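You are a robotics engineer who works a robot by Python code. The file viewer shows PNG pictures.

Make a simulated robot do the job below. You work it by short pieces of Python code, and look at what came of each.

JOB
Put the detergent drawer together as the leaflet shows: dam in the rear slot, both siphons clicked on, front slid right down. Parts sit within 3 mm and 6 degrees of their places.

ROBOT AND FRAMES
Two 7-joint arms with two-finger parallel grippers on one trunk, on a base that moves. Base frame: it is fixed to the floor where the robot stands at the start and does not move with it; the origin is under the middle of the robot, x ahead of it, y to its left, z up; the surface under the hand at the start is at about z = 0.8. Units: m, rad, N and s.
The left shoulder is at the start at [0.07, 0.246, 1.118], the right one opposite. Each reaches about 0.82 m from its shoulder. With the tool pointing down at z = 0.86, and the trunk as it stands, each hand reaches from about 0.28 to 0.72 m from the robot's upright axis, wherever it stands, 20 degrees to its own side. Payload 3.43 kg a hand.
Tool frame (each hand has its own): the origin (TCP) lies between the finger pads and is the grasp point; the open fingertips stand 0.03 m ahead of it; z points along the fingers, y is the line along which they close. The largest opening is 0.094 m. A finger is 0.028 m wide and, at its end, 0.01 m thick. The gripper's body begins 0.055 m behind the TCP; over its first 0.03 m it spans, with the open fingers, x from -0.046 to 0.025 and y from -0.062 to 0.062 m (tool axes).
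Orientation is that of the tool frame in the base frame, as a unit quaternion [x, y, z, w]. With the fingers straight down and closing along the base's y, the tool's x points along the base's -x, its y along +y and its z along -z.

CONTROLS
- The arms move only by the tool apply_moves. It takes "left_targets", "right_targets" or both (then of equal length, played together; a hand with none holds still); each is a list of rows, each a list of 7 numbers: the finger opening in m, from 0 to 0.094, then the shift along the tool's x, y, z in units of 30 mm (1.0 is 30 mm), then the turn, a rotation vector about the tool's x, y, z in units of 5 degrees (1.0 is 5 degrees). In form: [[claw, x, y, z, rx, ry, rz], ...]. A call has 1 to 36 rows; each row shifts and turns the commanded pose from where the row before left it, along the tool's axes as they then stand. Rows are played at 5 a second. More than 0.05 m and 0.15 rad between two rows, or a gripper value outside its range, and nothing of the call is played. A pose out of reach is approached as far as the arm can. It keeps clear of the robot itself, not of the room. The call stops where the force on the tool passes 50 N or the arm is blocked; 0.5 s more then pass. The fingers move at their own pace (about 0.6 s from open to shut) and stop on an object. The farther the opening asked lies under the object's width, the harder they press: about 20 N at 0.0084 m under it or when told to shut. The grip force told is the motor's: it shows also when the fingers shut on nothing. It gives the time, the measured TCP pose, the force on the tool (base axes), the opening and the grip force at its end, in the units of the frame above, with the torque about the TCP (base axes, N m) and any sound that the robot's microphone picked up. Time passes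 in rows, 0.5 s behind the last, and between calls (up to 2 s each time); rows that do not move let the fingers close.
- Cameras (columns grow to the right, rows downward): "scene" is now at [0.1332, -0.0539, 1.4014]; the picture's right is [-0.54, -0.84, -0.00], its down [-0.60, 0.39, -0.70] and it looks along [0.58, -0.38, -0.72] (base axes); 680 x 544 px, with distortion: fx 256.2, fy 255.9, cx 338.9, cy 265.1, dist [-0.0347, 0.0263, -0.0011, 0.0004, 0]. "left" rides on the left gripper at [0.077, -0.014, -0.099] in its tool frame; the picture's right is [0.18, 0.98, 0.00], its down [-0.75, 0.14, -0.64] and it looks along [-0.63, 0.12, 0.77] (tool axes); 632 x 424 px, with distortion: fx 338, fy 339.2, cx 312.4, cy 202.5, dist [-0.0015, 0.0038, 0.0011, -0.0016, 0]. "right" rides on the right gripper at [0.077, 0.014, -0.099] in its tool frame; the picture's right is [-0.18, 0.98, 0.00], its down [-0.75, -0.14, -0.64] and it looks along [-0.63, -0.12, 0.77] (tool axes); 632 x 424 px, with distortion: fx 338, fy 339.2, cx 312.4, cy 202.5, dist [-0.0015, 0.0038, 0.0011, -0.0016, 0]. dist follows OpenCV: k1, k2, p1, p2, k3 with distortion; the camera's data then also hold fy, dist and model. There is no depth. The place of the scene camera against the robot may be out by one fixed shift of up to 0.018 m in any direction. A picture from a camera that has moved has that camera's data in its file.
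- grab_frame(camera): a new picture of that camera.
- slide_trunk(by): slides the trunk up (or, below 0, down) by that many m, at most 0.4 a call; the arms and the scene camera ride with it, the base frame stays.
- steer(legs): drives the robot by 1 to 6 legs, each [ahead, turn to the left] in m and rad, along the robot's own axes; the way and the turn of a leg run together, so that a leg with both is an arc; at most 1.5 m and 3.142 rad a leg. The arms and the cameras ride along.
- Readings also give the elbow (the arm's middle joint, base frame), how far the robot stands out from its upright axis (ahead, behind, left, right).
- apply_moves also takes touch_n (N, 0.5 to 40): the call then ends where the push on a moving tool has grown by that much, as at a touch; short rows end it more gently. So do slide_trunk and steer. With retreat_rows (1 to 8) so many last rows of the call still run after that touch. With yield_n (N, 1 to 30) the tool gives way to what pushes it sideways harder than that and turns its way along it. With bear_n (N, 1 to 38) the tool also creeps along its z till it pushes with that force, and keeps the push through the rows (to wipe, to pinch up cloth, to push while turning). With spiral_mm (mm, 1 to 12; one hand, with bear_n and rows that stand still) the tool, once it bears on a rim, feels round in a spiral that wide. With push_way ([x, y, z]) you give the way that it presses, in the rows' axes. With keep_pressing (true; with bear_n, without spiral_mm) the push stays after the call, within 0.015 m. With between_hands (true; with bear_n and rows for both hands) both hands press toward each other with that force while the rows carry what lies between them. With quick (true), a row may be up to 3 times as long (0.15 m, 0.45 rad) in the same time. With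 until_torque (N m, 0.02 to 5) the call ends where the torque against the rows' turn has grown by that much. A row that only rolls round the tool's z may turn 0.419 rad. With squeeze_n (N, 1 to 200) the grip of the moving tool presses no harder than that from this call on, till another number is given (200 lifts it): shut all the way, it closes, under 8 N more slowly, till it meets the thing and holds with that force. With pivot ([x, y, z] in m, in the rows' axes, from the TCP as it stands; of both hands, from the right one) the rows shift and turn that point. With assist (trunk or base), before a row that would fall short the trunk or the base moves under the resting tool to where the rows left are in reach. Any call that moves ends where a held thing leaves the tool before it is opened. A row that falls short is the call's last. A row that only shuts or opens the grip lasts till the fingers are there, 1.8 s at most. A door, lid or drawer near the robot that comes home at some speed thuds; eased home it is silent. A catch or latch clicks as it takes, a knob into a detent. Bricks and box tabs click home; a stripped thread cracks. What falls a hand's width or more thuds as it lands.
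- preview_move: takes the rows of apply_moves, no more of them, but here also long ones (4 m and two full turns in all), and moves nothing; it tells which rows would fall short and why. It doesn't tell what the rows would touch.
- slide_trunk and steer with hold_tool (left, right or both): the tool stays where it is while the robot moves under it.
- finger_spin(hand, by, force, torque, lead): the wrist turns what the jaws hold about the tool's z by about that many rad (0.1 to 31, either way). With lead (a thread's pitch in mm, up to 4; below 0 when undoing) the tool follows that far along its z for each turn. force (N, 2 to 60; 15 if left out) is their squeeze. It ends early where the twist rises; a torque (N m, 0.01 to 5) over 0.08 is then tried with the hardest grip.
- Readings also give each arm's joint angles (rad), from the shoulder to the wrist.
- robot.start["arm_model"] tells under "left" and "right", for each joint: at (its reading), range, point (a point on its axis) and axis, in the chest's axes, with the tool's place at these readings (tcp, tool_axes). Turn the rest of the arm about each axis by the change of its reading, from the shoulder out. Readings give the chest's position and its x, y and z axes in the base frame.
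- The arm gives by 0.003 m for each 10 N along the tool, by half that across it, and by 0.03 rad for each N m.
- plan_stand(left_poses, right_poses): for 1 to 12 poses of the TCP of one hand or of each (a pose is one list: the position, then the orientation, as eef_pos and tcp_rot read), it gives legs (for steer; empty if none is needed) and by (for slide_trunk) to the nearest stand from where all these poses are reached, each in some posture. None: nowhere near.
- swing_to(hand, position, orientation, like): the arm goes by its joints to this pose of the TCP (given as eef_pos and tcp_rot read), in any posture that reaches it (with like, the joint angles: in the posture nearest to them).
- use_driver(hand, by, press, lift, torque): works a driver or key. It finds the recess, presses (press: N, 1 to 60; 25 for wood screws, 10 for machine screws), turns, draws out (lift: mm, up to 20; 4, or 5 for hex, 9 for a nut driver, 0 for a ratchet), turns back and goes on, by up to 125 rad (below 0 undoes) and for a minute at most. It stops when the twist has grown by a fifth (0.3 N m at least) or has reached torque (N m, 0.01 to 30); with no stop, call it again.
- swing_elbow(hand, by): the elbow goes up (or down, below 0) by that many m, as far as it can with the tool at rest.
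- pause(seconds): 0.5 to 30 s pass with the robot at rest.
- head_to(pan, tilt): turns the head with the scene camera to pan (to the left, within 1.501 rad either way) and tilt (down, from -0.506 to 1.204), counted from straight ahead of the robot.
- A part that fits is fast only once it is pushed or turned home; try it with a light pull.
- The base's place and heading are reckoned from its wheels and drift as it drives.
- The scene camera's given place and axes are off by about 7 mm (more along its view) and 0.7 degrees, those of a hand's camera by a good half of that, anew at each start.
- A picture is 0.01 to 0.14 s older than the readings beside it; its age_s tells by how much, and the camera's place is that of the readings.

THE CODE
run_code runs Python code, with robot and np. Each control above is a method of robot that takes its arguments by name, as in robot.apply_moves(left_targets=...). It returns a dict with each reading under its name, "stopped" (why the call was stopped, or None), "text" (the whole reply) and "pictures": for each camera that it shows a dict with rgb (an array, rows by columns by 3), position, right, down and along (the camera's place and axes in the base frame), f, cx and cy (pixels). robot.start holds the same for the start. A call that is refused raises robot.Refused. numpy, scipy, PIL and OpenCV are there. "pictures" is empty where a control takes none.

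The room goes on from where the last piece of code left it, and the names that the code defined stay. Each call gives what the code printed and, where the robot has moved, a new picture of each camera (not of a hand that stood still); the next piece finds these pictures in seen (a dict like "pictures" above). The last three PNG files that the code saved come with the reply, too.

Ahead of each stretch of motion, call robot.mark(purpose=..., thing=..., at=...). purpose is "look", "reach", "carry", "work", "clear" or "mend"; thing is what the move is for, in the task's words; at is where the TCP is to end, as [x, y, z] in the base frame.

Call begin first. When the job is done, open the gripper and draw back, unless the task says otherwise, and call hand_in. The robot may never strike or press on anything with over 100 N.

Request:
begin()

```text
The code runs in /workdir/runs/start0.
time_s: 0.0
left_eef_pos: [0.4722, -0.0547, 1.1188]
left_tcp_rot: [0.0, 1.0, 0.001, 0.0]
left_force: [-0.2, 0.4, -0.2]
left_torque: [-0.03, -0.03, -0.02]
left_width: 0.094
left_gripper_force: 0.1
left_joint angles: [2.616, -0.18, 0.738, 1.278, 0.255, -1.625, 1.264]
left_elbow: [0.2293, 0.1752, 1.3499]
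right_eef_pos: [0.3933, -0.4353, 1.0774]
right_tcp_rot: [0.0, 1.0, 0.0, 0.0]
right_force: [-0.1, -0.7, 0.4]
right_torque: [-0.02, 0.01, 0.0]
right_width: 0.0939
right_gripper_force: 0.1
right_joint angles: [2.943, -0.073, -0.618, 1.939, 0.553, -1.281, -0.335]
right_elbow: [0.1491, -0.2391, 1.3976]
trunk travel left (down, up): [-0.698, 0.142]
robot x, y, heading: [-0.0037, 0.0014, 0.0]
stands out: [0.528, 0.272, 0.309, 0.498]
chest position: [0.0005, 0.0005, 1.118]
chest axes: [[1.0, 0.0, -0.0001], [0.0, 1.0, 0.0002], [0.0001, -0.0002, 1.0]]
head pan, tilt: [-0.574, 0.801]
at 0 s; pictures: scene, right, left
```

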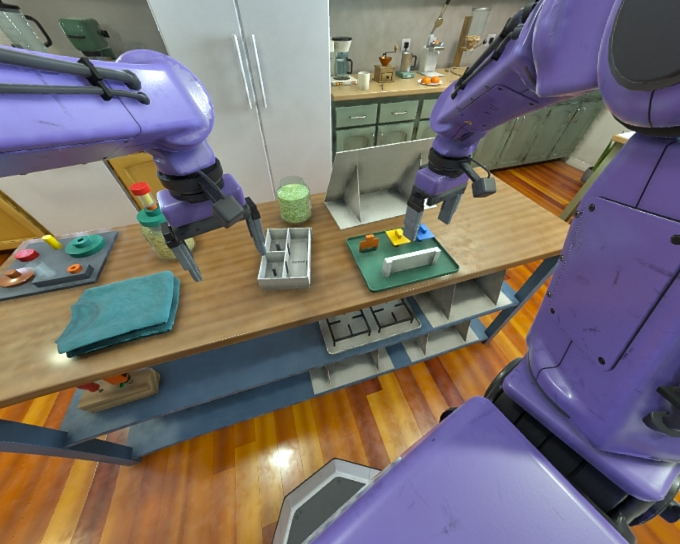

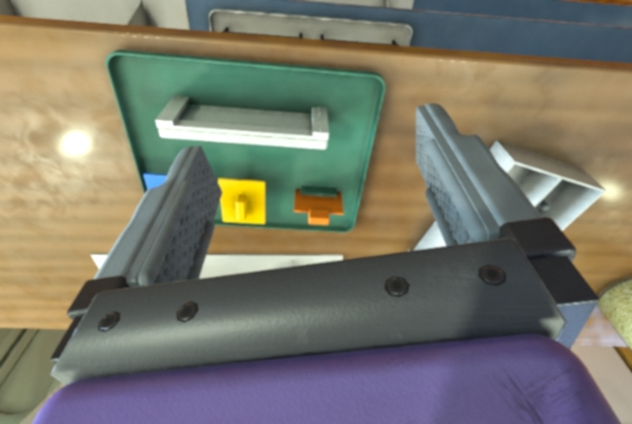

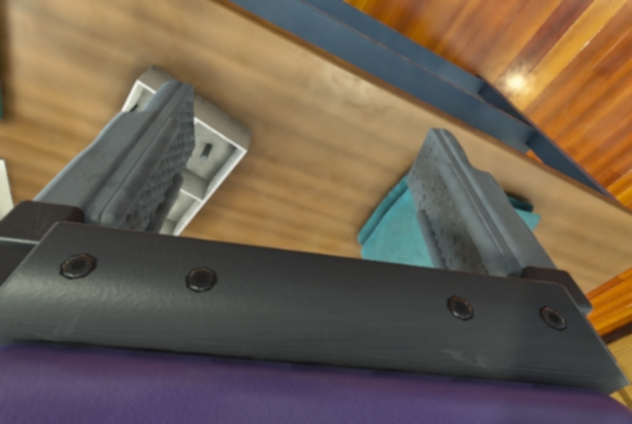

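```python
import cv2, json
from PIL import Image
st=robot.start
print([k for k in st.keys()])
P=st['pictures']
for k,v in P.items():
    print(k,{a:(b if a!='rgb' else b.shape) for a,b in v.items()})
def crop(p,box,s,name):
    im=Image.fromarray(p['rgb']).crop(box)
    im=im.resize((int(im.width*s),int(im.height*s)),Image.BICUBIC); im.save(name)
crop(P['scene'],(230,120,500,310),5,'a.png')
print(st['arm_model'])
```

```text
['stopped', 'text', 'time_s', 'left_eef_pos', 'left_tcp_rot', 'left_force', 'left_torque', 'left_width', 'left_gripper_force', 'left_joint angles', 'left_elbow', 'right_eef_pos', 'right_tcp_rot', 'right_force', 'right_torque', 'right_width', 'right_gripper_force', 'right_joint angles', 'right_elbow', 'trunk travel left (down, up)', 'robot x, y, heading', 'stands out', 'chest position', 'chest axes', 'head pan, tilt', 'pictures', 'arm_model']
scene {'position': array([ 0.1332, -0.0539,  1.4014]), 'right': array([-5.431e-01, -8.397e-01, -1.000e-04]), 'down': array([-0.6029,  0.39  , -0.696 ]), 'along': array([ 0.5844, -0.3779, -0.7181]), 'f': 256.2, 'cx': 338.9, 'cy': 265.1, 'fy': 255.9, 'dist': array([-0.0347,  0.0263, -0.0011,  0.0004,  0.    ]), 'model': 'radial', 'age_s': 0.094, 'rgb': (544, 680, 3)}
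right {'position': array([ 0.3155, -0.4203,  1.1768]), 'right': array([1.849e-01, 9.828e-01, 7.000e-04]), 'down': array([ 0.7532, -0.1421,  0.6422]), 'along': array([ 0.6312, -0.1182, -0.7665]), 'f': 338.0, 'cx': 312.4, 'cy': 202.5, 'fy': 339.2, 'dist': array([-0.0015,  0.0038,  0.0011, -0.0016,  0.    ]), 'model': 'radial', 'age_s': 0.103, 'rgb': (424, 632, 3)}
left {'position': array([ 0.3955, -0.0679,  1.2184]), 'right': array([-1.848e-01,  9.827e-01, -4.000e-04]), 'down': array([0.7527, 0.1418, 0.6429]), 'along': array([ 0.6319,  0.1185, -0.766 ]), 'f': 338.0, 'cx': 312.4, 'cy': 202.5, 'fy': 339.2, 'dist': array([-0.0015,  0.0038,  0.0011, -0.0016,  0.    ]), 'model': 'radial', 'age_s': 0.122, 'rgb': (424, 632, 3)}
{'left': {'at': [2.6159, -0.17907, 0.73897, 1.27828, 0.25447, -1.62508, 1.26379], 'range': [[-1.15192, 2.96706], [-0.40143, 2.56563], [-2.56563, 2.56563], [0.03491, 2.51327], [-2.86234, 2.86234], [-2.86234, 2.86234], [-3.00197, 3.00197]], 'point': [[0.0699, 0.1772, 0.0001], [0.0699, 0.2464, 0.0], [0.1127, 0.231, 0.074], [0.23, 0.1753, 0.2324], [0.3136, 0.1025, 0.2383], [0.4721, -0.0536, 0.1908], [0.4722, -0.0536, 0.1358]], 'axis': [[0.0, -1.0, 0.0002], [-0.8651, 0.0001, 0.5017], [-0.4937, 0.1779, -0.8513], [0.6487, 0.7273, -0.2242], [-0.6969, 0.686, 0.2088], [-0.8256, -0.2618, 0.4998], [-0.0006, 0.0003, 1.0]], 'slides': [False, False, False, False, False, False, False], 'tcp': [0.4723, -0.0536, 0.0008], 'tool_axes': [[-1.0, -0.0003, -0.0006], [-0.0003, 1.0, -0.0003], [0.0006, -0.0003, -1.0]]}, 'right': {'at': [2.94263, -0.07313, -0.61767, 1.93924, 0.55327, -1.28177, -0.33458], 'range': [[-1.15192, 2.96706], [-0.40143, 2.56563], [-2.56563, 2.56563], [0.03491, 2.51327], [-2.86234, 2.86234], [-2.86234, 2.86234], [-3.00197, 3.00197]], 'point': [[0.0699, -0.1769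, 0.0001], [0.0699, -0.2461, 0.0001], [0.087, -0.2398, 0.085], [0.1508, -0.2421, 0.2797], [0.2379, -0.3067, 0.2558], [0.3931, -0.4353, 0.1504], [0.3932, -0.4353, 0.0954]], 'axis': [[0.0, -1.0, 0.0002], [0.9803, 0.0, -0.1975], [0.1969, 0.0731, 0.9777], [0.556, 0.813, -0.1728], [0.6824, -0.5653, -0.4635], [-0.2843, -0.818, -0.5], [0.0004, -0.0003, -1.0]], 'slides': [False, False, False, False, False, False, False], 'tcp': [0.3932, -0.4353, -0.0396], 'tool_axes': [[-1.0, 0.0001, -0.0004], [0.0001, 1.0, -0.0003], [0.0004, -0.0003, -1.0]]}}
at 0 s; pictures: a.png
```

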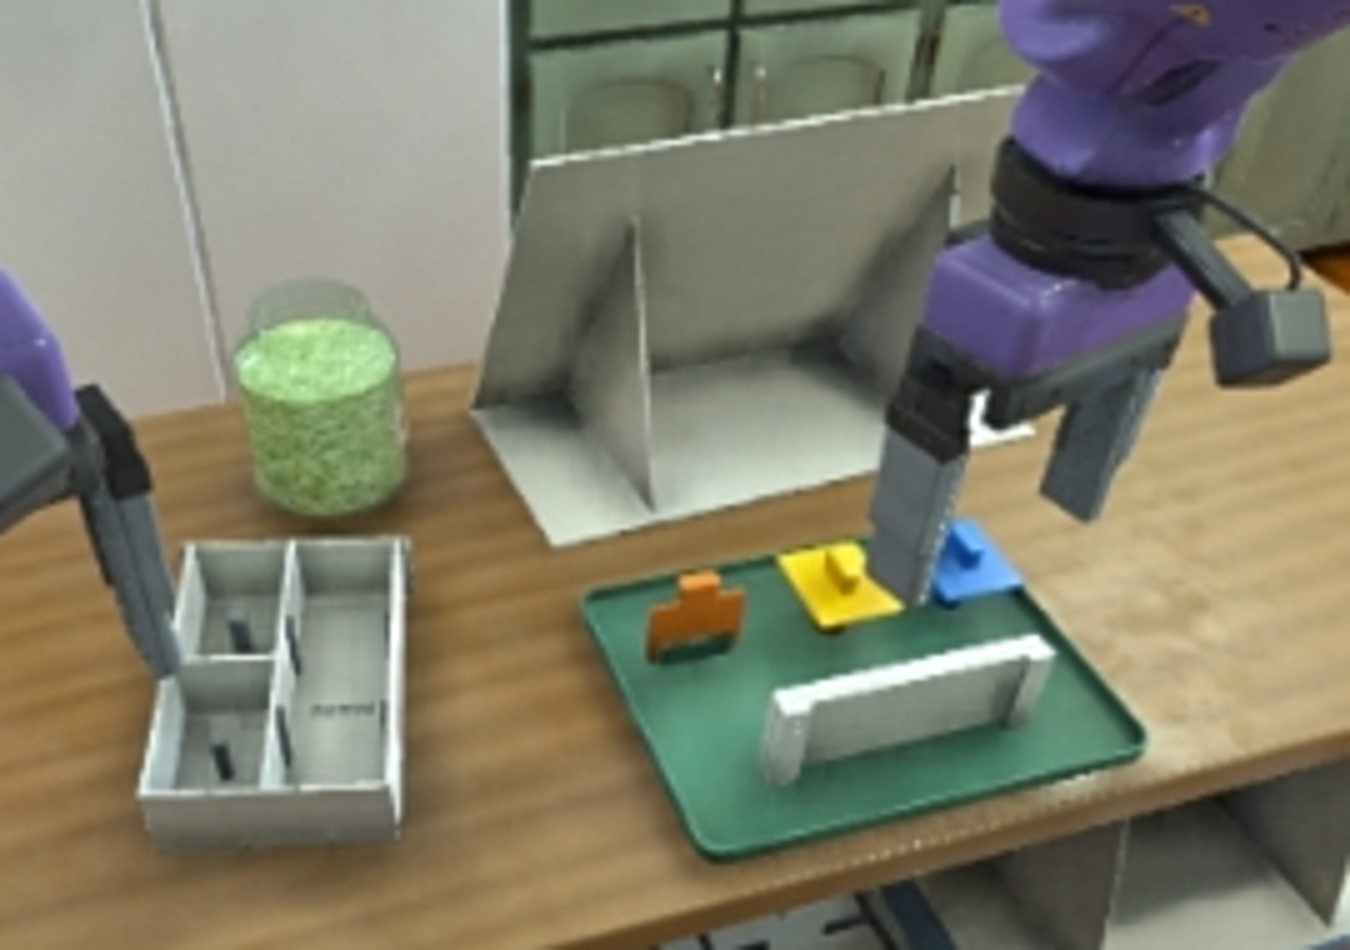

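```python
from scipy.spatial.transform import Rotation as R
def Kof(p): return np.array([[p['f'],0,p['cx']],[0,p.get('fy',p['f']),p['cy']],[0,0,1]])
def Rof(p): return np.stack([p['right'],p['down'],p['along']],1)
def ray(p,uv):
    n=cv2.undistortPoints(np.array([[uv]],float),Kof(p),np.array(p['dist'],float))[0,0]
    d=Rof(p)@np.array([n[0],n[1],1.]); return np.array(p['position']),d/np.linalg.norm(d)
def onz(p,uv,z):
    o,d=ray(p,uv); return o+d*(z-o[2])/d[2]
def proj(p,X):
    X=np.atleast_2d(np.array(X,float)); c=(X-p['position'])@Rof(p)
    return cv2.projectPoints(c,np.zeros(3),np.zeros(3),Kof(p),np.array(p['dist'],float))[0][:,0]
def tri(obs):
    A=np.zeros((3,3));b=np.zeros(3)
    for p,uv in obs:
        o,d=ray(p,uv);M=np.eye(3)-np.outer(d,d);A+=M;b+=M@o
    X=np.linalg.solve(A,b)
    return X,[np.round(proj(p,X)[0]-uv,1) for p,uv in obs]
np.set_printoptions(precision=4,suppress=True)
S=P['scene']
def c2(x,y): return (230+x/5,120+y/5)
for n,xy in dict(st1=(472,412),st2=(553,545),st3=(1033,432),tray1=(583,598),tray2=(712,860),tray3=(1148,745),dr1=(150,845),dr2=(398,838),jar=(325,495)).items():
    print(n,onz(S,c2(*xy),0.8))
for n,uv in dict(e1=(0,405),e2=(300,322),e3=(562,250),f1=(130,222),f2=(320,194),f3=(478,168),f4=(568,225)).items(): print(n,onz(S,uv,0.8))
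print(tri([(S,c2(700,580)),(P['right'],(318,219))]))
print(tri([(S,c2(845,560)),(P['right'],(241,210))]))
crop(P['right'],(90,30,420,290),4,'a.png')
crop(P['scene'],(250,215,325,300),12,'b.png')
```

```text
st1 [ 0.9717 -0.5219  0.8   ]
st2 [ 0.7792 -0.4793  0.8   ]
st3 [ 0.6886 -0.9051  0.8   ]
tray1 [ 0.7155 -0.4636  0.8   ]
tray2 [ 0.4751 -0.3934  0.8   ]
tray3 [ 0.3952 -0.6889  0.8   ]
dr1 [ 0.6673 -0.1166  0.8   ]
dr2 [ 0.5912 -0.2448  0.8   ]
jar [ 0.9314 -0.3626  0.8   ]
e1 [0.664  0.4485 0.8   ]
e2 [ 0.5    -0.1661  0.8   ]
e3 [ 0.2594 -1.0656  0.8   ]
f1 [1.2708 0.1956 0.8   ]
f2 [ 1.042  -0.5406  0.8   ]
f3 [ 0.8217 -1.367   0.8   ]
f4 [ 0.32   -1.2366  0.8   ]
(array([ 0.5837, -0.4626,  0.897 ]), [array([1.3, 2.9]), array([1.2, 8.2])])
(array([ 0.5403, -0.5379,  0.9114]), [array([1.2, 2.3]), array([1.5, 7.2])])
at 0 s; pictures: a.png, b.png
```

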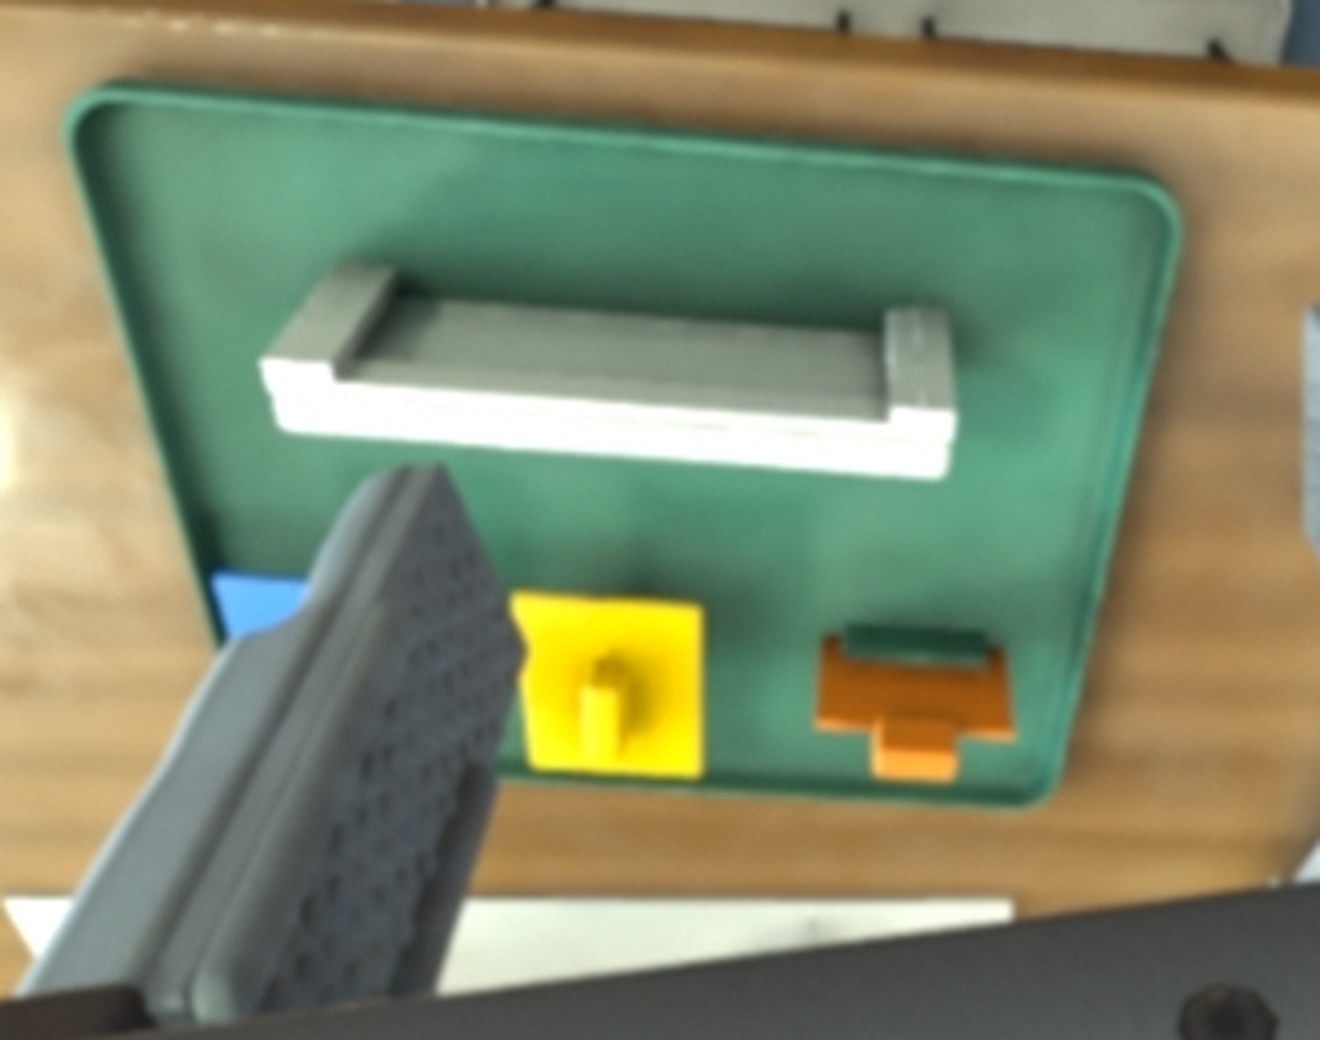

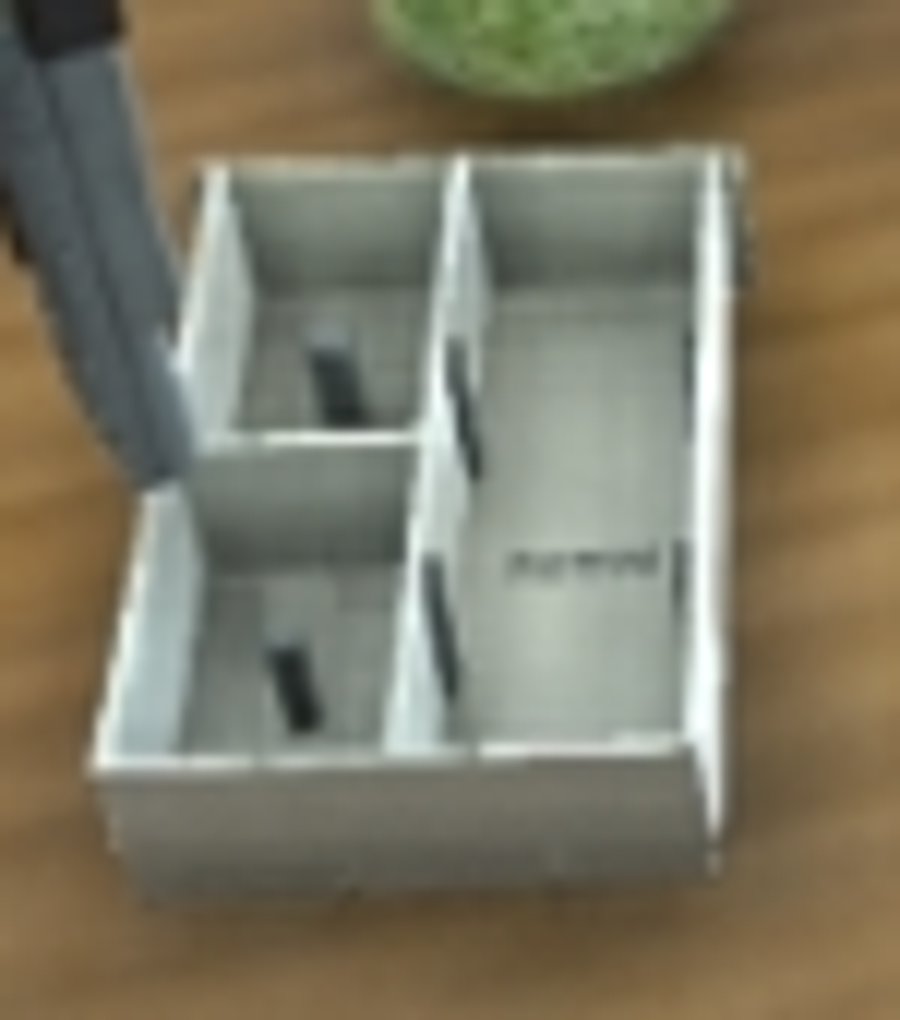

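```python
Rr=P['right'];L=P['left']
def cr(x,y): return (90+x/4,30+y/4)
print('tray c',tri([(S,c2(590,598)),(Rr,cr(1050,800))]))
print('tray c',tri([(S,c2(712,853)),(Rr,cr(1168,190))]))
print('tray c',tri([(S,c2(1143,740)),(Rr,cr(82,98))]))
print('stand c',tri([(S,c2(553,546)),(Rr,cr(1012,902))]))
print('stand c',tri([(S,c2(1034,432)),(Rr,cr(2,898))]))
print('front',tri([(S,c2(783,713)),(Rr,cr(955,410))]))
print('front',tri([(S,c2(1054,653)),(Rr,cr(262,360))]))
crop(Rr,(400,120,632,270),5,'a.png')
crop(L,(90,40,290,250),5,'b.png')
crop(S,(310,125,450,235),9,'c.png')
```

```text
tray c (array([ 0.6497, -0.4266,  0.8538]), [array([0.9, 2.3]), array([0.6, 5.9])])
tray c (array([ 0.4507, -0.3732,  0.8413]), [array([1.1, 1.1]), array([1.5, 4.2])])
tray c (array([ 0.3678, -0.6052,  0.8782]), [array([-1.2, -0.2]), array([-3.8, -2.8])])
stand c (array([ 0.7263, -0.4483,  0.8337]), [array([0.9, 3. ]), array([0.4, 7. ])])
stand c (array([ 0.5668, -0.7281,  0.9196]), [array([0.8, 2.3]), array([0.2, 7. ])])
front (array([ 0.4709, -0.4321,  0.9003]), [array([1.4, 1.6]), array([2.1, 6. ])])
front (array([ 0.412 , -0.5641,  0.9306]), [array([-0., -0.]), array([-0.2, -0.2])])
at 0 s; pictures: a.png, b.png, c.png
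```

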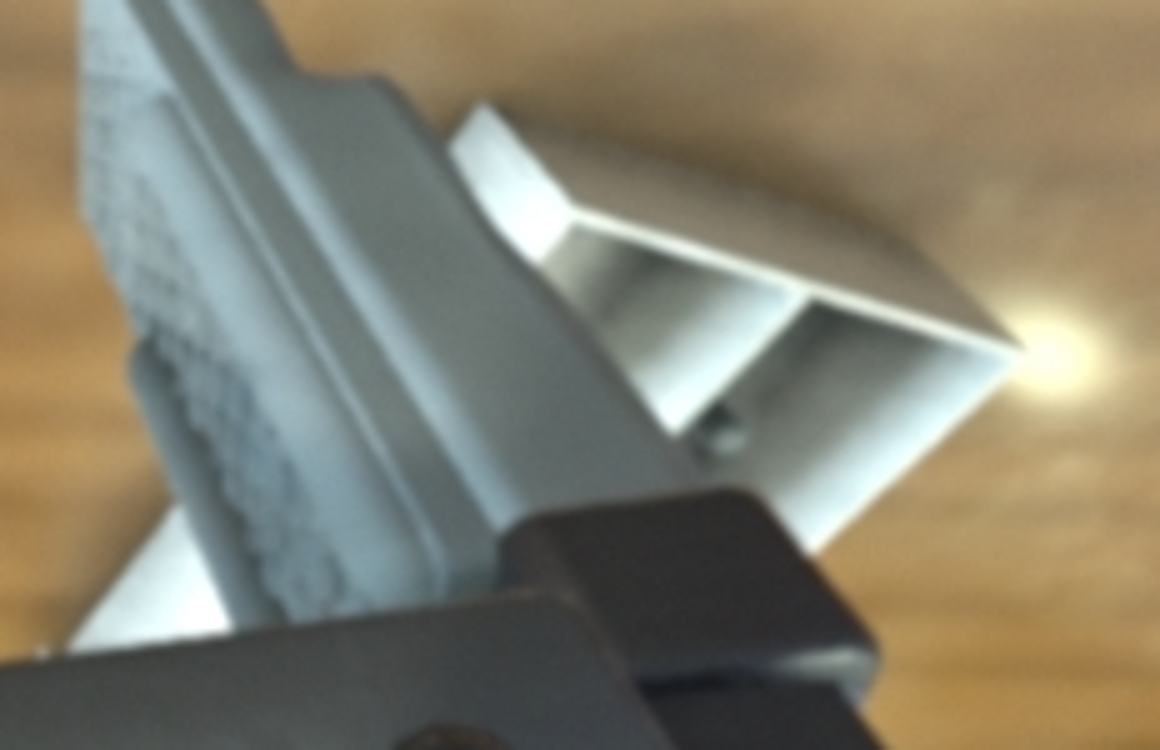

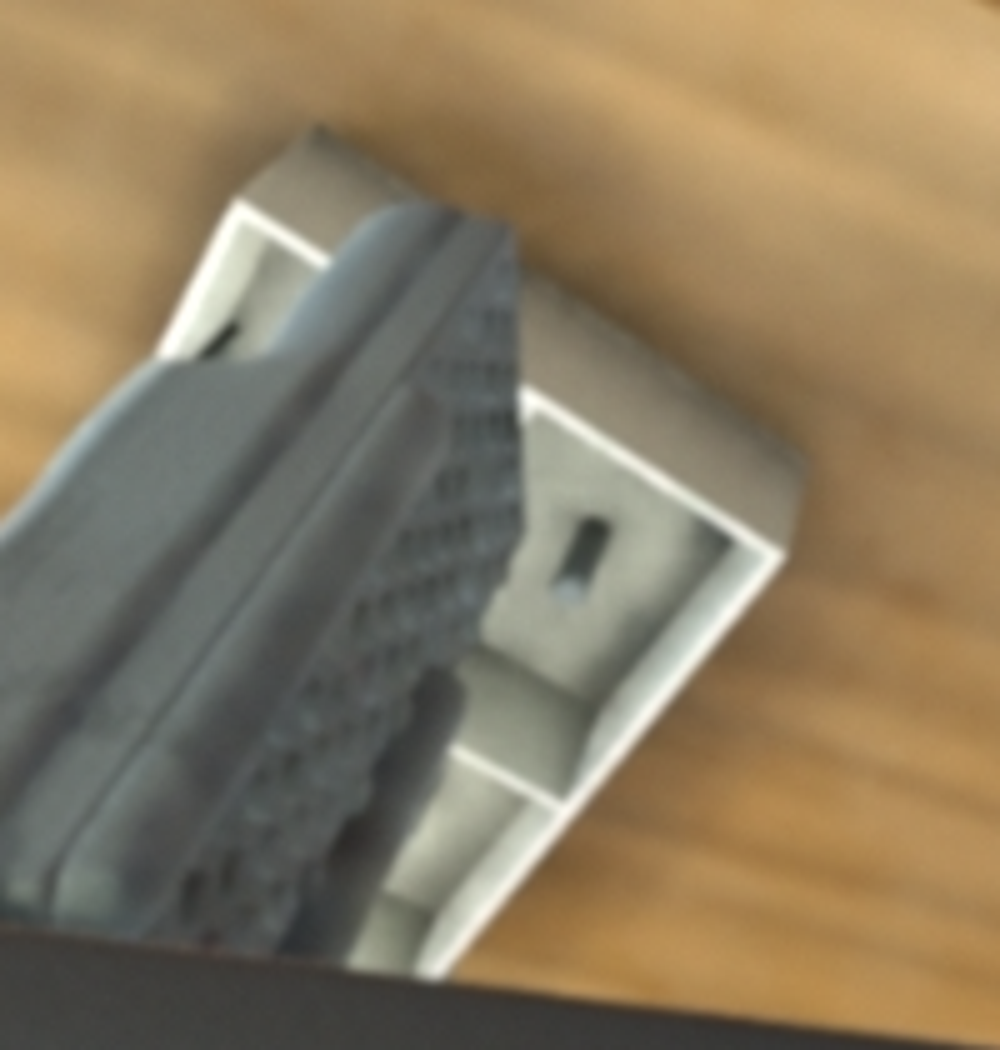

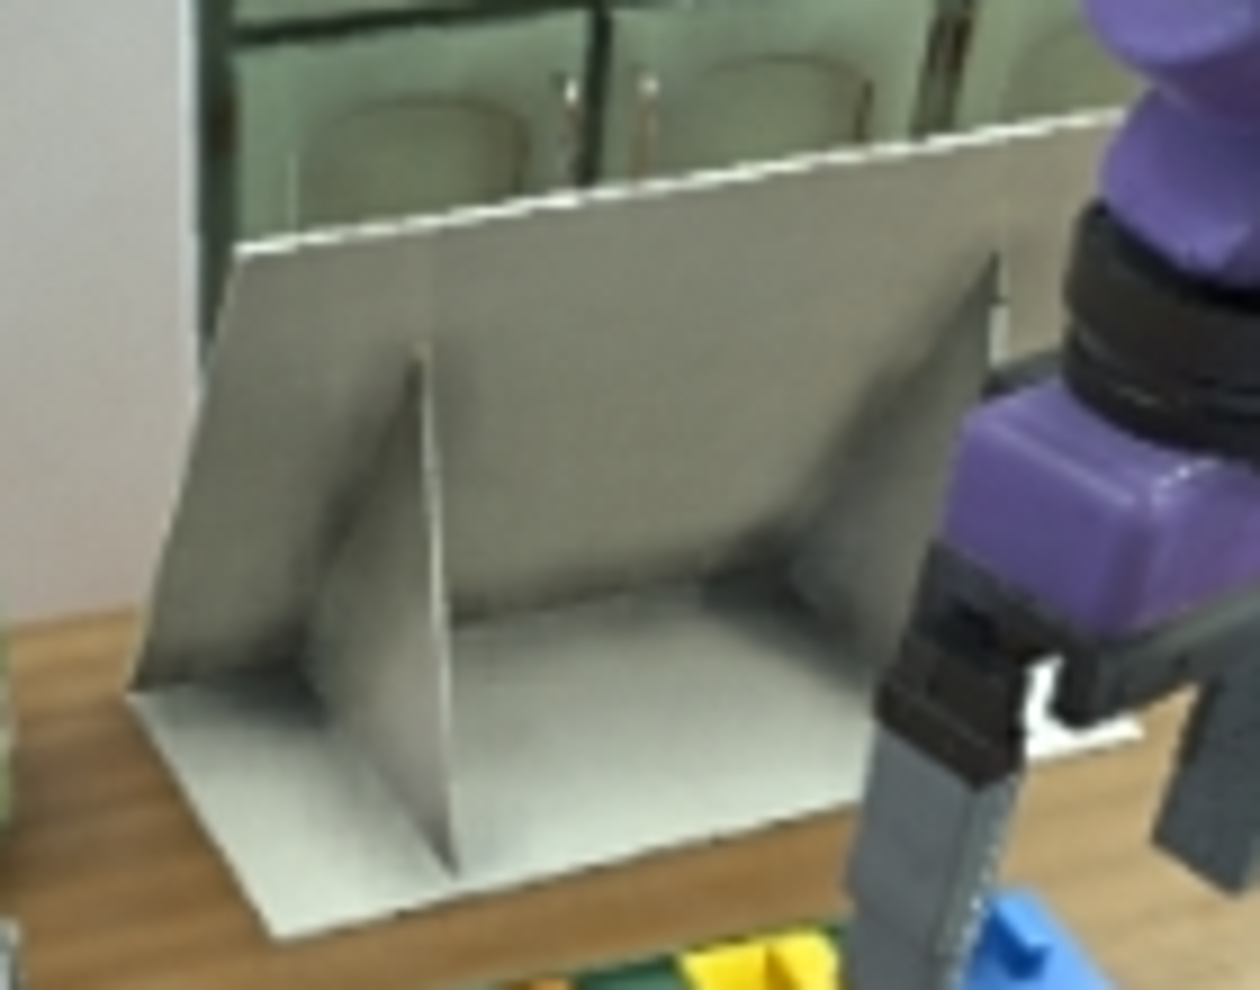

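```python
def ca(x,y): return (400+x/5-.4,120+y/5-.4)
def cb(x,y): return (90+x/5-.4,40+y/5-.4)
def cs(x,y): return (250+x/12-.46,215+y/12-.46)
for n,a,b,c in [('topL',(1025,355),(787,552),(90,770)),('topR',(574,207),(240,200),(702,750)),('botR',(485,103),(320,125),(718,865)),('mid',(800,290),(528,395),(398,760))]:
    X,r=tri([(Rr,ca(*a)),(L,cb(*b))]); print(n,X,r,proj(S,X)-cs(*c))
```

```text
topL [ 0.6358 -0.1088  0.844 ] [array([ 0.3, -1.3]), array([-0.5,  1.2])] [[0.9069 9.0143]]
topR [ 0.565  -0.2312  0.8495] [array([ 0.3, -1.4]), array([-0.5,  1.4])] [[0.2393 7.5631]]
botR [ 0.565  -0.2312  0.8013] [array([ 0.4, -1.6]), array([-0.5,  1.6])] [[0.3324 8.5042]]
mid [ 0.6019 -0.1717  0.8469] [array([ 0.3, -1.3]), array([-0.5,  1.2])] [[0.6991 7.6771]]
at 0 s; pictures: none, as the robot has not moved
```

```python
from scipy.optimize import least_squares
pts=[]
for n,a,b,c in [('topL',(1025,355),(787,552),(90,770)),('topR',(574,207),(240,200),(702,750)),('botR',(485,103),(320,125),(718,865)),('mid',(800,290),(528,395),(398,760))]:
    X,r=tri([(Rr,ca(*a)),(L,cb(*b))]); pts.append((X,cs(*c)))
for s,r,z in [((590,598),(1050,800),.81),((712,853),(1168,190),.81),((1143,740),(82,98),.81),((553,546),(1012,902),.802),((1034,432),(2,898),.802)]:
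    X=onz(Rr,cr(*r),z); print(X); pts.append((X,np.array(c2(*s))-.4))
def adj(p,x):
    q=dict(p); Rm=Rof(p)@R.from_rotvec(x[3:]).as_matrix()
    q['position']=p['position']+x[:3]; q['right'],q['down'],q['along']=Rm.T; return q
def f(x):
    q=adj(S,x); return np.r_[np.concatenate([proj(q,X)[0]-uv for X,uv in pts]),x[:3]/.012,x[3:]/.012]
r=least_squares(f,np.zeros(6)); print(r.x,r.fun)
xs=r.x; S2=adj(S,xs)
A=onz(S2,c2(472,412),.802);B=onz(S2,c2(553,546),.802);C=onz(S2,c2(1034,432),.802)
print(A,B,C,np.linalg.norm(A-B),np.linalg.norm(B-C))
u=(C-B)/np.linalg.norm(C-B)
o,d=ray(S2,c2(533,163)); T=o+d*((A-o)@u)/(d@u); print('top',T, T-A)
for n,uv in dict(e1=(0,402),e2=(300,319),e3=(562,248),f1=(130,224),f2=(320,194),f3=(478,168),f4=(568,225)).items(): print(n,onz(S2,uv,0.8))
print('jar',onz(S2,c2(325,490),.8))
for c in [(205,165),(745,150)]: print(onz(S2,cs(*c),.847))
crop(S,(0,230,680,544),2,'a.png')
```

```text
[ 0.6822 -0.427   0.81  ]
[ 0.4585 -0.3701  0.81  ]
[ 0.3829 -0.6451  0.81  ]
[ 0.7463 -0.4492  0.802 ]
[ 0.6656 -0.8588  0.802 ]
[-0.0028 -0.0001 -0.0226 -0.0075 -0.0067 -0.008 ] [ 0.4145  0.5543  0.6592 -0.5454  0.7555  0.8838  0.6566 -0.6056 -2.7853
 -0.1571 -0.5247 -0.2046  0.1503  0.7714 -0.009  -0.0119  0.3264 -0.4082
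 -0.2307 -0.0119 -1.8851 -0.6284 -0.5615 -0.6641]
[ 0.9257 -0.4873  0.802 ] [ 0.7434 -0.4491  0.802 ] [ 0.6613 -0.8545  0.802 ] 0.1862850984762863 0.41365252445163353
top [ 0.7826 -0.4583  1.0609] [-0.1432  0.029   0.2589]
e1 [0.6382 0.4368 0.8   ]
e2 [ 0.487  -0.1599  0.8   ]
e3 [ 0.2624 -1.0276  0.8   ]
f1 [1.1926 0.1974 0.8   ]
f2 [ 0.9948 -0.5054  0.8   ]
f3 [ 0.7921 -1.2897  0.8   ]
f4 [ 0.3165 -1.1781  0.8   ]
jar [ 0.8954 -0.3408  0.8   ]
[ 0.8318 -0.2123  0.847 ]
[ 0.7571 -0.3425  0.847 ]
at 0 s; pictures: a.png
```

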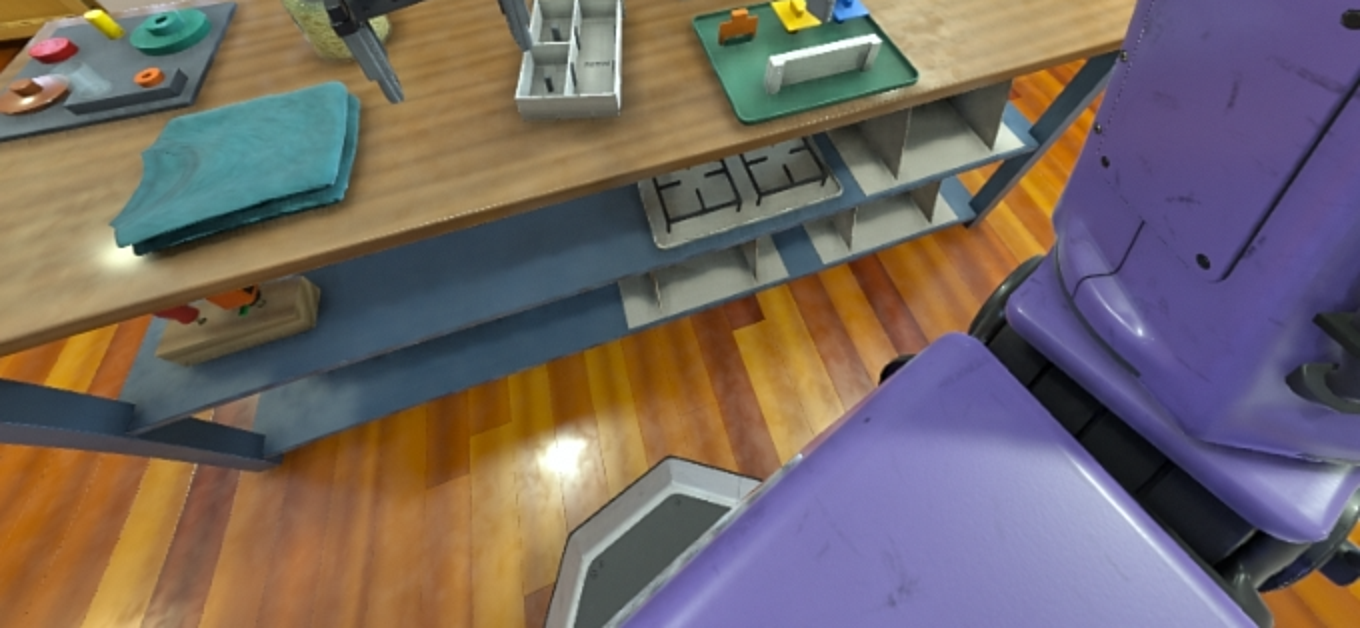

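```python
last=dict(st)
def upd(r,show=True):
    last.update({k:v for k,v in r.items() if k!='pictures'})
    if show: print(r['text'])
    return r
def pose(h): return np.array(last[h+'_eef_pos']),R.from_quat(last[h+'_tcp_rot'])
robot.mark(purpose='reach',thing='detergent drawer and leaflet',at=[0.573,-0.435,1.077])
r=upd(robot.steer(legs=[[0.18,0]]))
```

```text
time_s: 2.0
left_eef_pos: [0.6525, -0.0527, 1.1165]
left_tcp_rot: [-0.001, 1.0, 0.001, -0.001]
left_force: [0.2, -0.5, -0.6]
left_torque: [-0.04, 0.02, -0.01]
left_width: 0.094
left_gripper_force: 0.1
left_joint angles: [2.616, -0.18, 0.738, 1.278, 0.255, -1.625, 1.264]
left_elbow: [0.4078, 0.1772, 1.3494]
right_eef_pos: [0.5735, -0.4341, 1.0777]
right_tcp_rot: [-0.001, 1.0, 0.0, -0.001]
right_force: [0.1, 0.0, 0.2]
right_torque: [0.03, 0.02, 0.02]
right_width: 0.0939
right_gripper_force: 0.1
right_joint angles: [2.943, -0.073, -0.618, 1.939, 0.553, -1.281, -0.335]
right_elbow: [0.3286, -0.2446, 1.3963]
trunk travel left (down, up): [-0.698, 0.142]
robot x, y, heading: [0.1771, 0.0035, 0.003]
stands out: [0.53, 0.272, 0.309, 0.498]
chest position: [0.1809, -0.0002, 1.1177]
chest axes: [[1.0, 0.0013, -0.0017], [-0.0013, 1.0, 0.0002], [0.0017, -0.0002, 1.0]]
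head pan, tilt: [-0.574, 0.801]
at 2 s; pictures: scene, right, left
```

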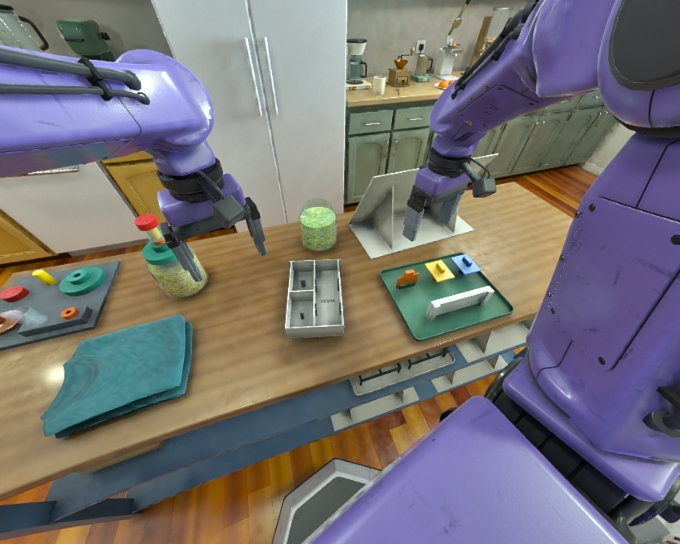

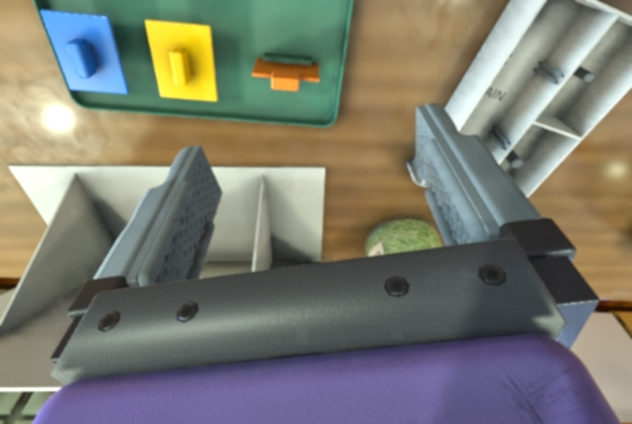

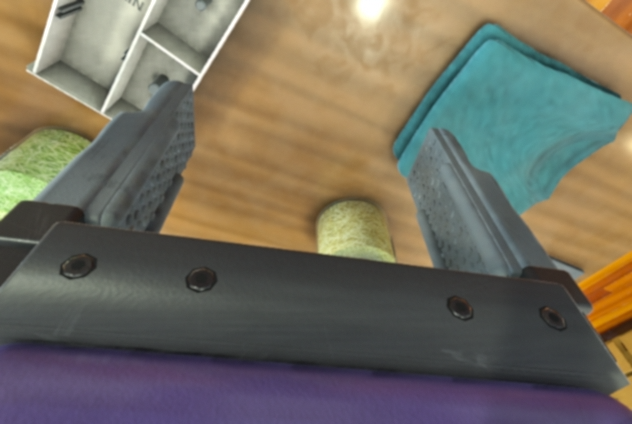

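```python
def grab(cam,n=4):
    ps=[robot.grab_frame(camera=cam)['pictures'][cam] for i in range(n)]
    q=dict(ps[-1]); q['rgb']=np.mean([p['rgb'].astype(float) for p in ps],0).round().astype(np.uint8); return q
P1={c:grab(c) for c in ['scene','left','right']}
crop(P1['right'],(20,0,370,140),4,'a.png')
crop(P1['right'],(400,0,632,210),5,'b.png')
crop(P1['left'],(10,0,270,140),5,'c.png')
for k,v in P1.items(): print(k,v['position'],v['along'])
AM=st['arm_model']
def fk(h,q,full=False):
    m=AM[h]; Rm=np.eye(3); t=np.zeros(3); pts=[]
    for i in range(7):
        p=np.array(m['point'][i]); a=np.array(m['axis'][i]); a=a/np.linalg.norm(a)
        pts.append(Rm@p+t)
        Ri=R.from_rotvec(a*(q[i]-m['at'][i])).as_matrix()
        t=t+Rm@(p-Ri@p); Rm=Rm@Ri
    C=np.array(last['chest axes']).T; c=np.array(last['chest position'])
    pos=C@(Rm@np.array(m['tcp'])+t)+c; rot=R.from_matrix(C@Rm@np.array(m['tool_axes']).T)
    if full: return pos,rot,[C@p+c for p in pts]
    return pos,rot
print(fk('right',last['right_joint angles'],True))
q=np.array(last['right_joint angles'])
for e in [0.035,0.2,0.4,0.6,0.8]:
    q[3]=e; _,_,pp=fk('right',q,True); print(e,np.linalg.norm(pp[5]-pp[1]))
```

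```text
scene [ 0.3135 -0.0533  1.4012] [ 0.5839 -0.3771 -0.719 ]
left [ 0.5755 -0.068   1.2182] [ 0.6297  0.1197 -0.7675]
right [ 0.496  -0.42    1.1763] [ 0.63   -0.1178 -0.7676]
(array([ 0.5747, -0.4352,  1.0775]), Rotation.from_matrix(array([[-1.    , -0.0011, -0.0002],
                            [-0.0011,  1.    , -0.0006],
                            [ 0.0002, -0.0006, -1.    ]])), [array([ 0.251 , -0.177 ,  1.1176]), array([ 0.2511, -0.2462,  1.1176]), array([ 0.2683, -0.2399,  1.2025]), array([ 0.3324, -0.2422,  1.3971]), array([ 0.4195, -0.3067,  1.3731]), array([ 0.5747, -0.4351,  1.2675]), array([ 0.5748, -0.4352,  1.2125])])
0.035 0.6250067774002042
0.2 0.6268783369331103
0.4 0.6234599901652351
0.6 0.6138446825804452
0.8 0.5981300406817709
at 2 s; pictures: a.png, b.png, c.png
```

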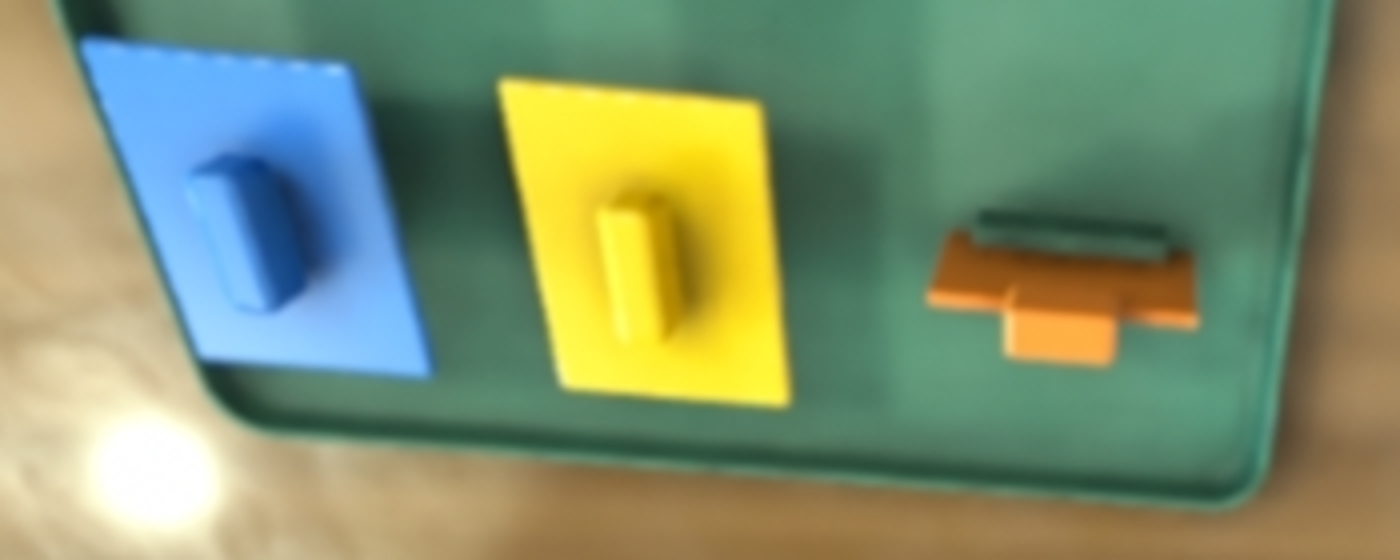

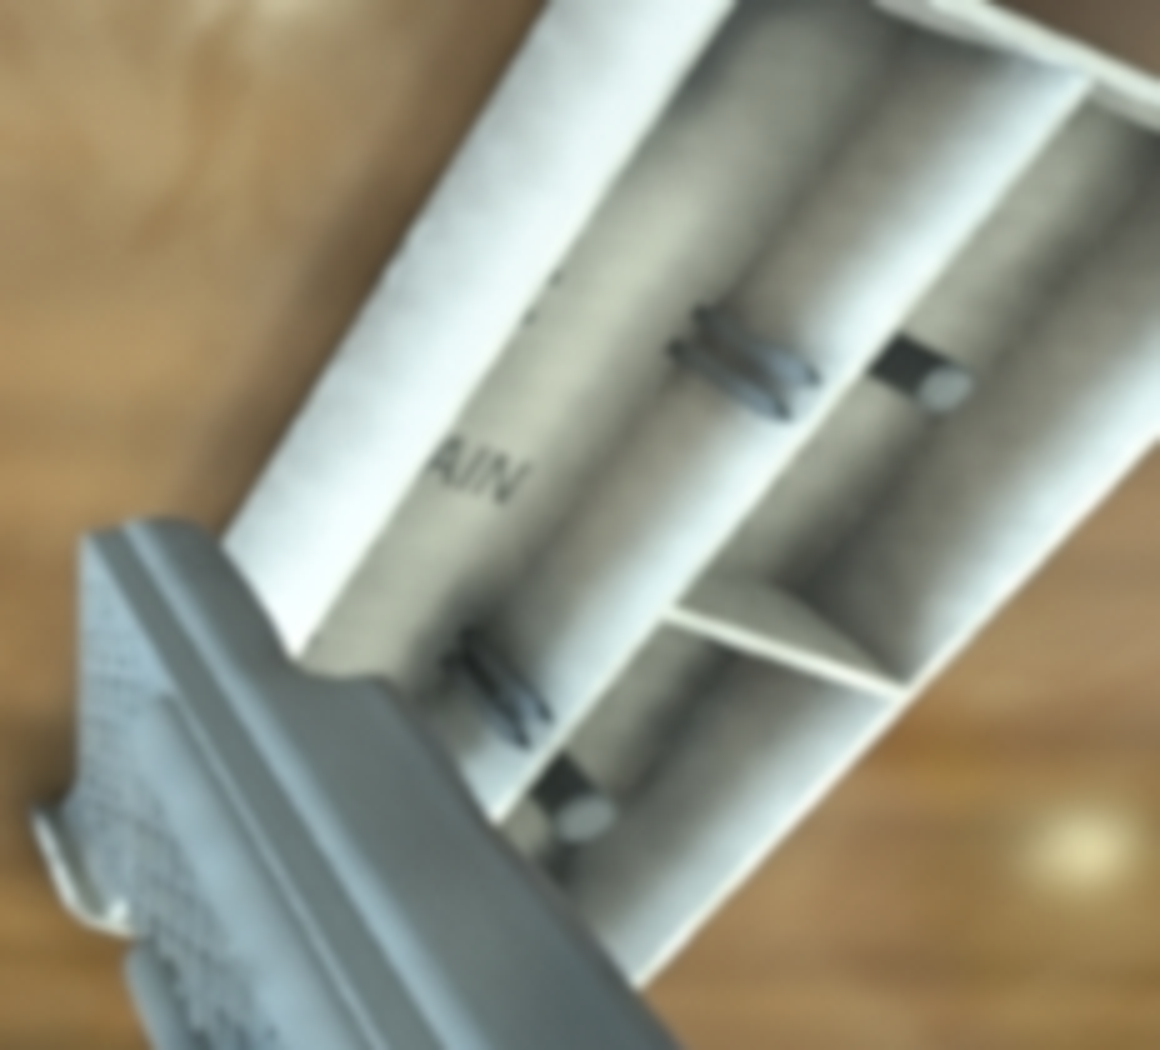

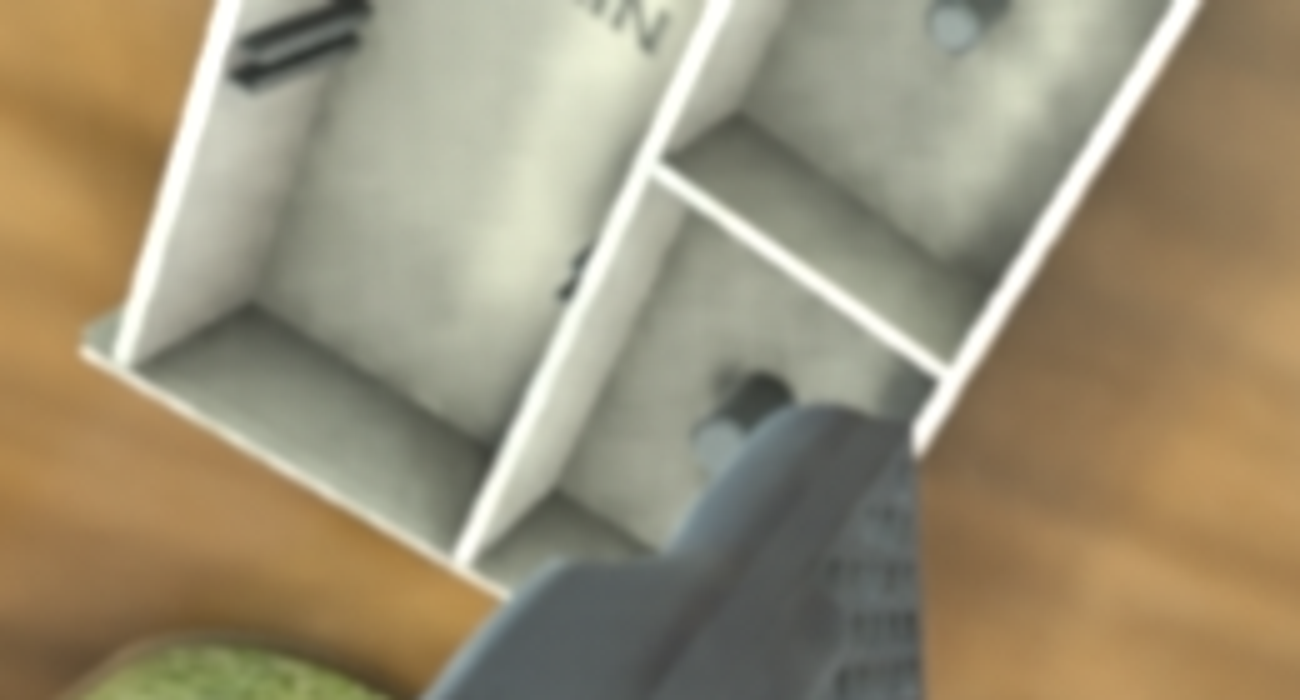

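```python
def camrel(h,p):
    t,Rt=pose(h); return Rt.inv().apply(p['position']-t), Rt.inv().as_matrix()@Rof(p)
CR={h:camrel(h,P1[h]) for h in ['left','right']}
print(CR)
def vcam(h,t,Rt):
    q=dict(P1[h]); q['position']=t+Rt.apply(CR[h][0]); q['right'],q['down'],q['along']=(Rt.as_matrix()@CR[h][1]).T; return q
mask=np.zeros((424,632),np.uint8)
cv2.fillPoly(mask,[np.array([(8,8),(624,8),(624,240),(560,218),(440,100),(412,103),(415,165),(445,245),(200,277),(222,195),(200,145),(180,148),(90,280),(8,290)])],1)
maskb=cv2.GaussianBlur(mask.astype(np.float32),(0,0),5)
gs,gt=np.meshgrid(np.linspace(.03,.97,14),np.linspace(.03,.97,10))
LP=A+gs.reshape(-1,1)*(C-B)+gt.reshape(-1,1)*(T-A)
nrm=np.cross(T-A,C-B); nrm/=np.linalg.norm(nrm); print(nrm)
from scipy.ndimage import map_coordinates
from scipy.optimize import differential_evolution
def mk(x,dz):
    sh=np.array([.251,-.246,1.118+dz])
    w=sh+0.605*np.array([np.cos(x[0])*np.cos(x[1]),np.sin(x[0])*np.cos(x[1]),np.sin(x[1])])
    Rt=R.from_rotvec([x[3],x[4],0])*R.from_euler('z',x[2])*R.from_quat([0,1,0,0])
    return w+Rt.apply([0,0,.19]),Rt
def cost(x,dz):
    t,Rt=mk(x,dz); q=vcam('right',t,Rt)
    c=(LP-q['position'])@Rof(q)
    if c[:,2].min()<.02: return 1
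    uv=c[:,:2]/c[:,2:]*338+[312,202]
    vis=map_coordinates(maskb,[uv[:,1],uv[:,0]],order=1)
    d=q['position']-LP; dist=np.linalg.norm(d,axis=1); res=np.clip(d@nrm,0,1)/dist**2*.338
    tips=t+Rt.apply([[0,.057,.03],[0,-.057,.03]])
    cl=np.min(np.linalg.norm(tips[:,None]-LP[None],axis=2))
    return -np.mean(vis*np.sqrt(np.minimum(res,.5)))+10*max(0,.07-cl)
for dz in [0,.13]:
  for yr in [(-1.9,-1.0),(1.0,1.9),(1.9,2.4),(2.4,4.4)]:
    o=differential_evolution(cost,[(-1,0),(0,1),yr,(-1.2,1.2),(-1.2,1.2)],args=(dz,),seed=0,maxiter=60,popsize=12,tol=1e-3)
    t,Rt=mk(o.x,dz); print(dz,yr,o.fun,np.degrees(o.x),t,vcam('right',t,Rt)['position'])
```

```text
{'left': (array([ 0.0772, -0.0149, -0.1016]), array([[ 0.1834, -0.7533, -0.6315],
       [ 0.9831,  0.1414,  0.1169],
       [ 0.0011, -0.6423,  0.7665]])), 'right': (array([ 0.0777,  0.0143, -0.0984]), array([[-0.1861, -0.7528, -0.6313],
       [ 0.9825, -0.1431, -0.1191],
       [-0.0007, -0.6424,  0.7663]]))}
[ 0.8536 -0.1729  0.4914]
0 (-1.9, -1.0) -0.42022018038796544 [ -17.419    25.9025 -108.8618  -15.9338  -19.7466] [ 0.8336 -0.46    1.2106] [ 0.8404 -0.3655  1.2939]
0 (1.0, 1.9) -0.4780229455619688 [ -3.3528  14.8544 108.8471 -63.9969   1.7534] [ 0.8301 -0.4509  1.1899] [ 0.8453 -0.3969  1.3029]
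0 (1.9, 2.4) -0.5335734934099753 [-19.2311  23.1313 137.5099 -36.8884 -18.175 ] [ 0.8315 -0.5413  1.2125] [ 0.8421 -0.5291  1.3377]
0 (2.4, 4.4) -0.5884516220673249 [-22.576   17.4315 199.8421 -33.8937 -18.8794] [ 0.8419 -0.5716  1.1512] [ 0.8869 -0.4996  1.2445]
0.13 (-1.9, -1.0) -0.4600394108691696 [ -20.544    18.5436 -108.8273   -9.9224  -17.6685] [ 0.8455 -0.4795  1.2622] [ 0.8543 -0.3939  1.3545]
0.13 (1.0, 1.9) -0.5008953133881983 [ -4.1582   7.9157 108.862  -60.5458   3.8081] [ 0.8383 -0.4548  1.2382] [ 0.8577 -0.4079  1.3538]
0.13 (1.9, 2.4) -0.5624879663034156 [-20.0767  15.7738 137.4986 -33.3984 -13.9879] [ 0.8412 -0.5494  1.2592] [ 0.8607 -0.5451  1.3838]
0.13 (2.4, 4.4) -0.6034503676728696 [-24.3635   7.8565 199.1333 -29.3671 -16.9269] [ 0.8499 -0.585   1.173 ] [ 0.8981 -0.5213  1.2706]
at 2 s; pictures: none, as the robot has not moved
```

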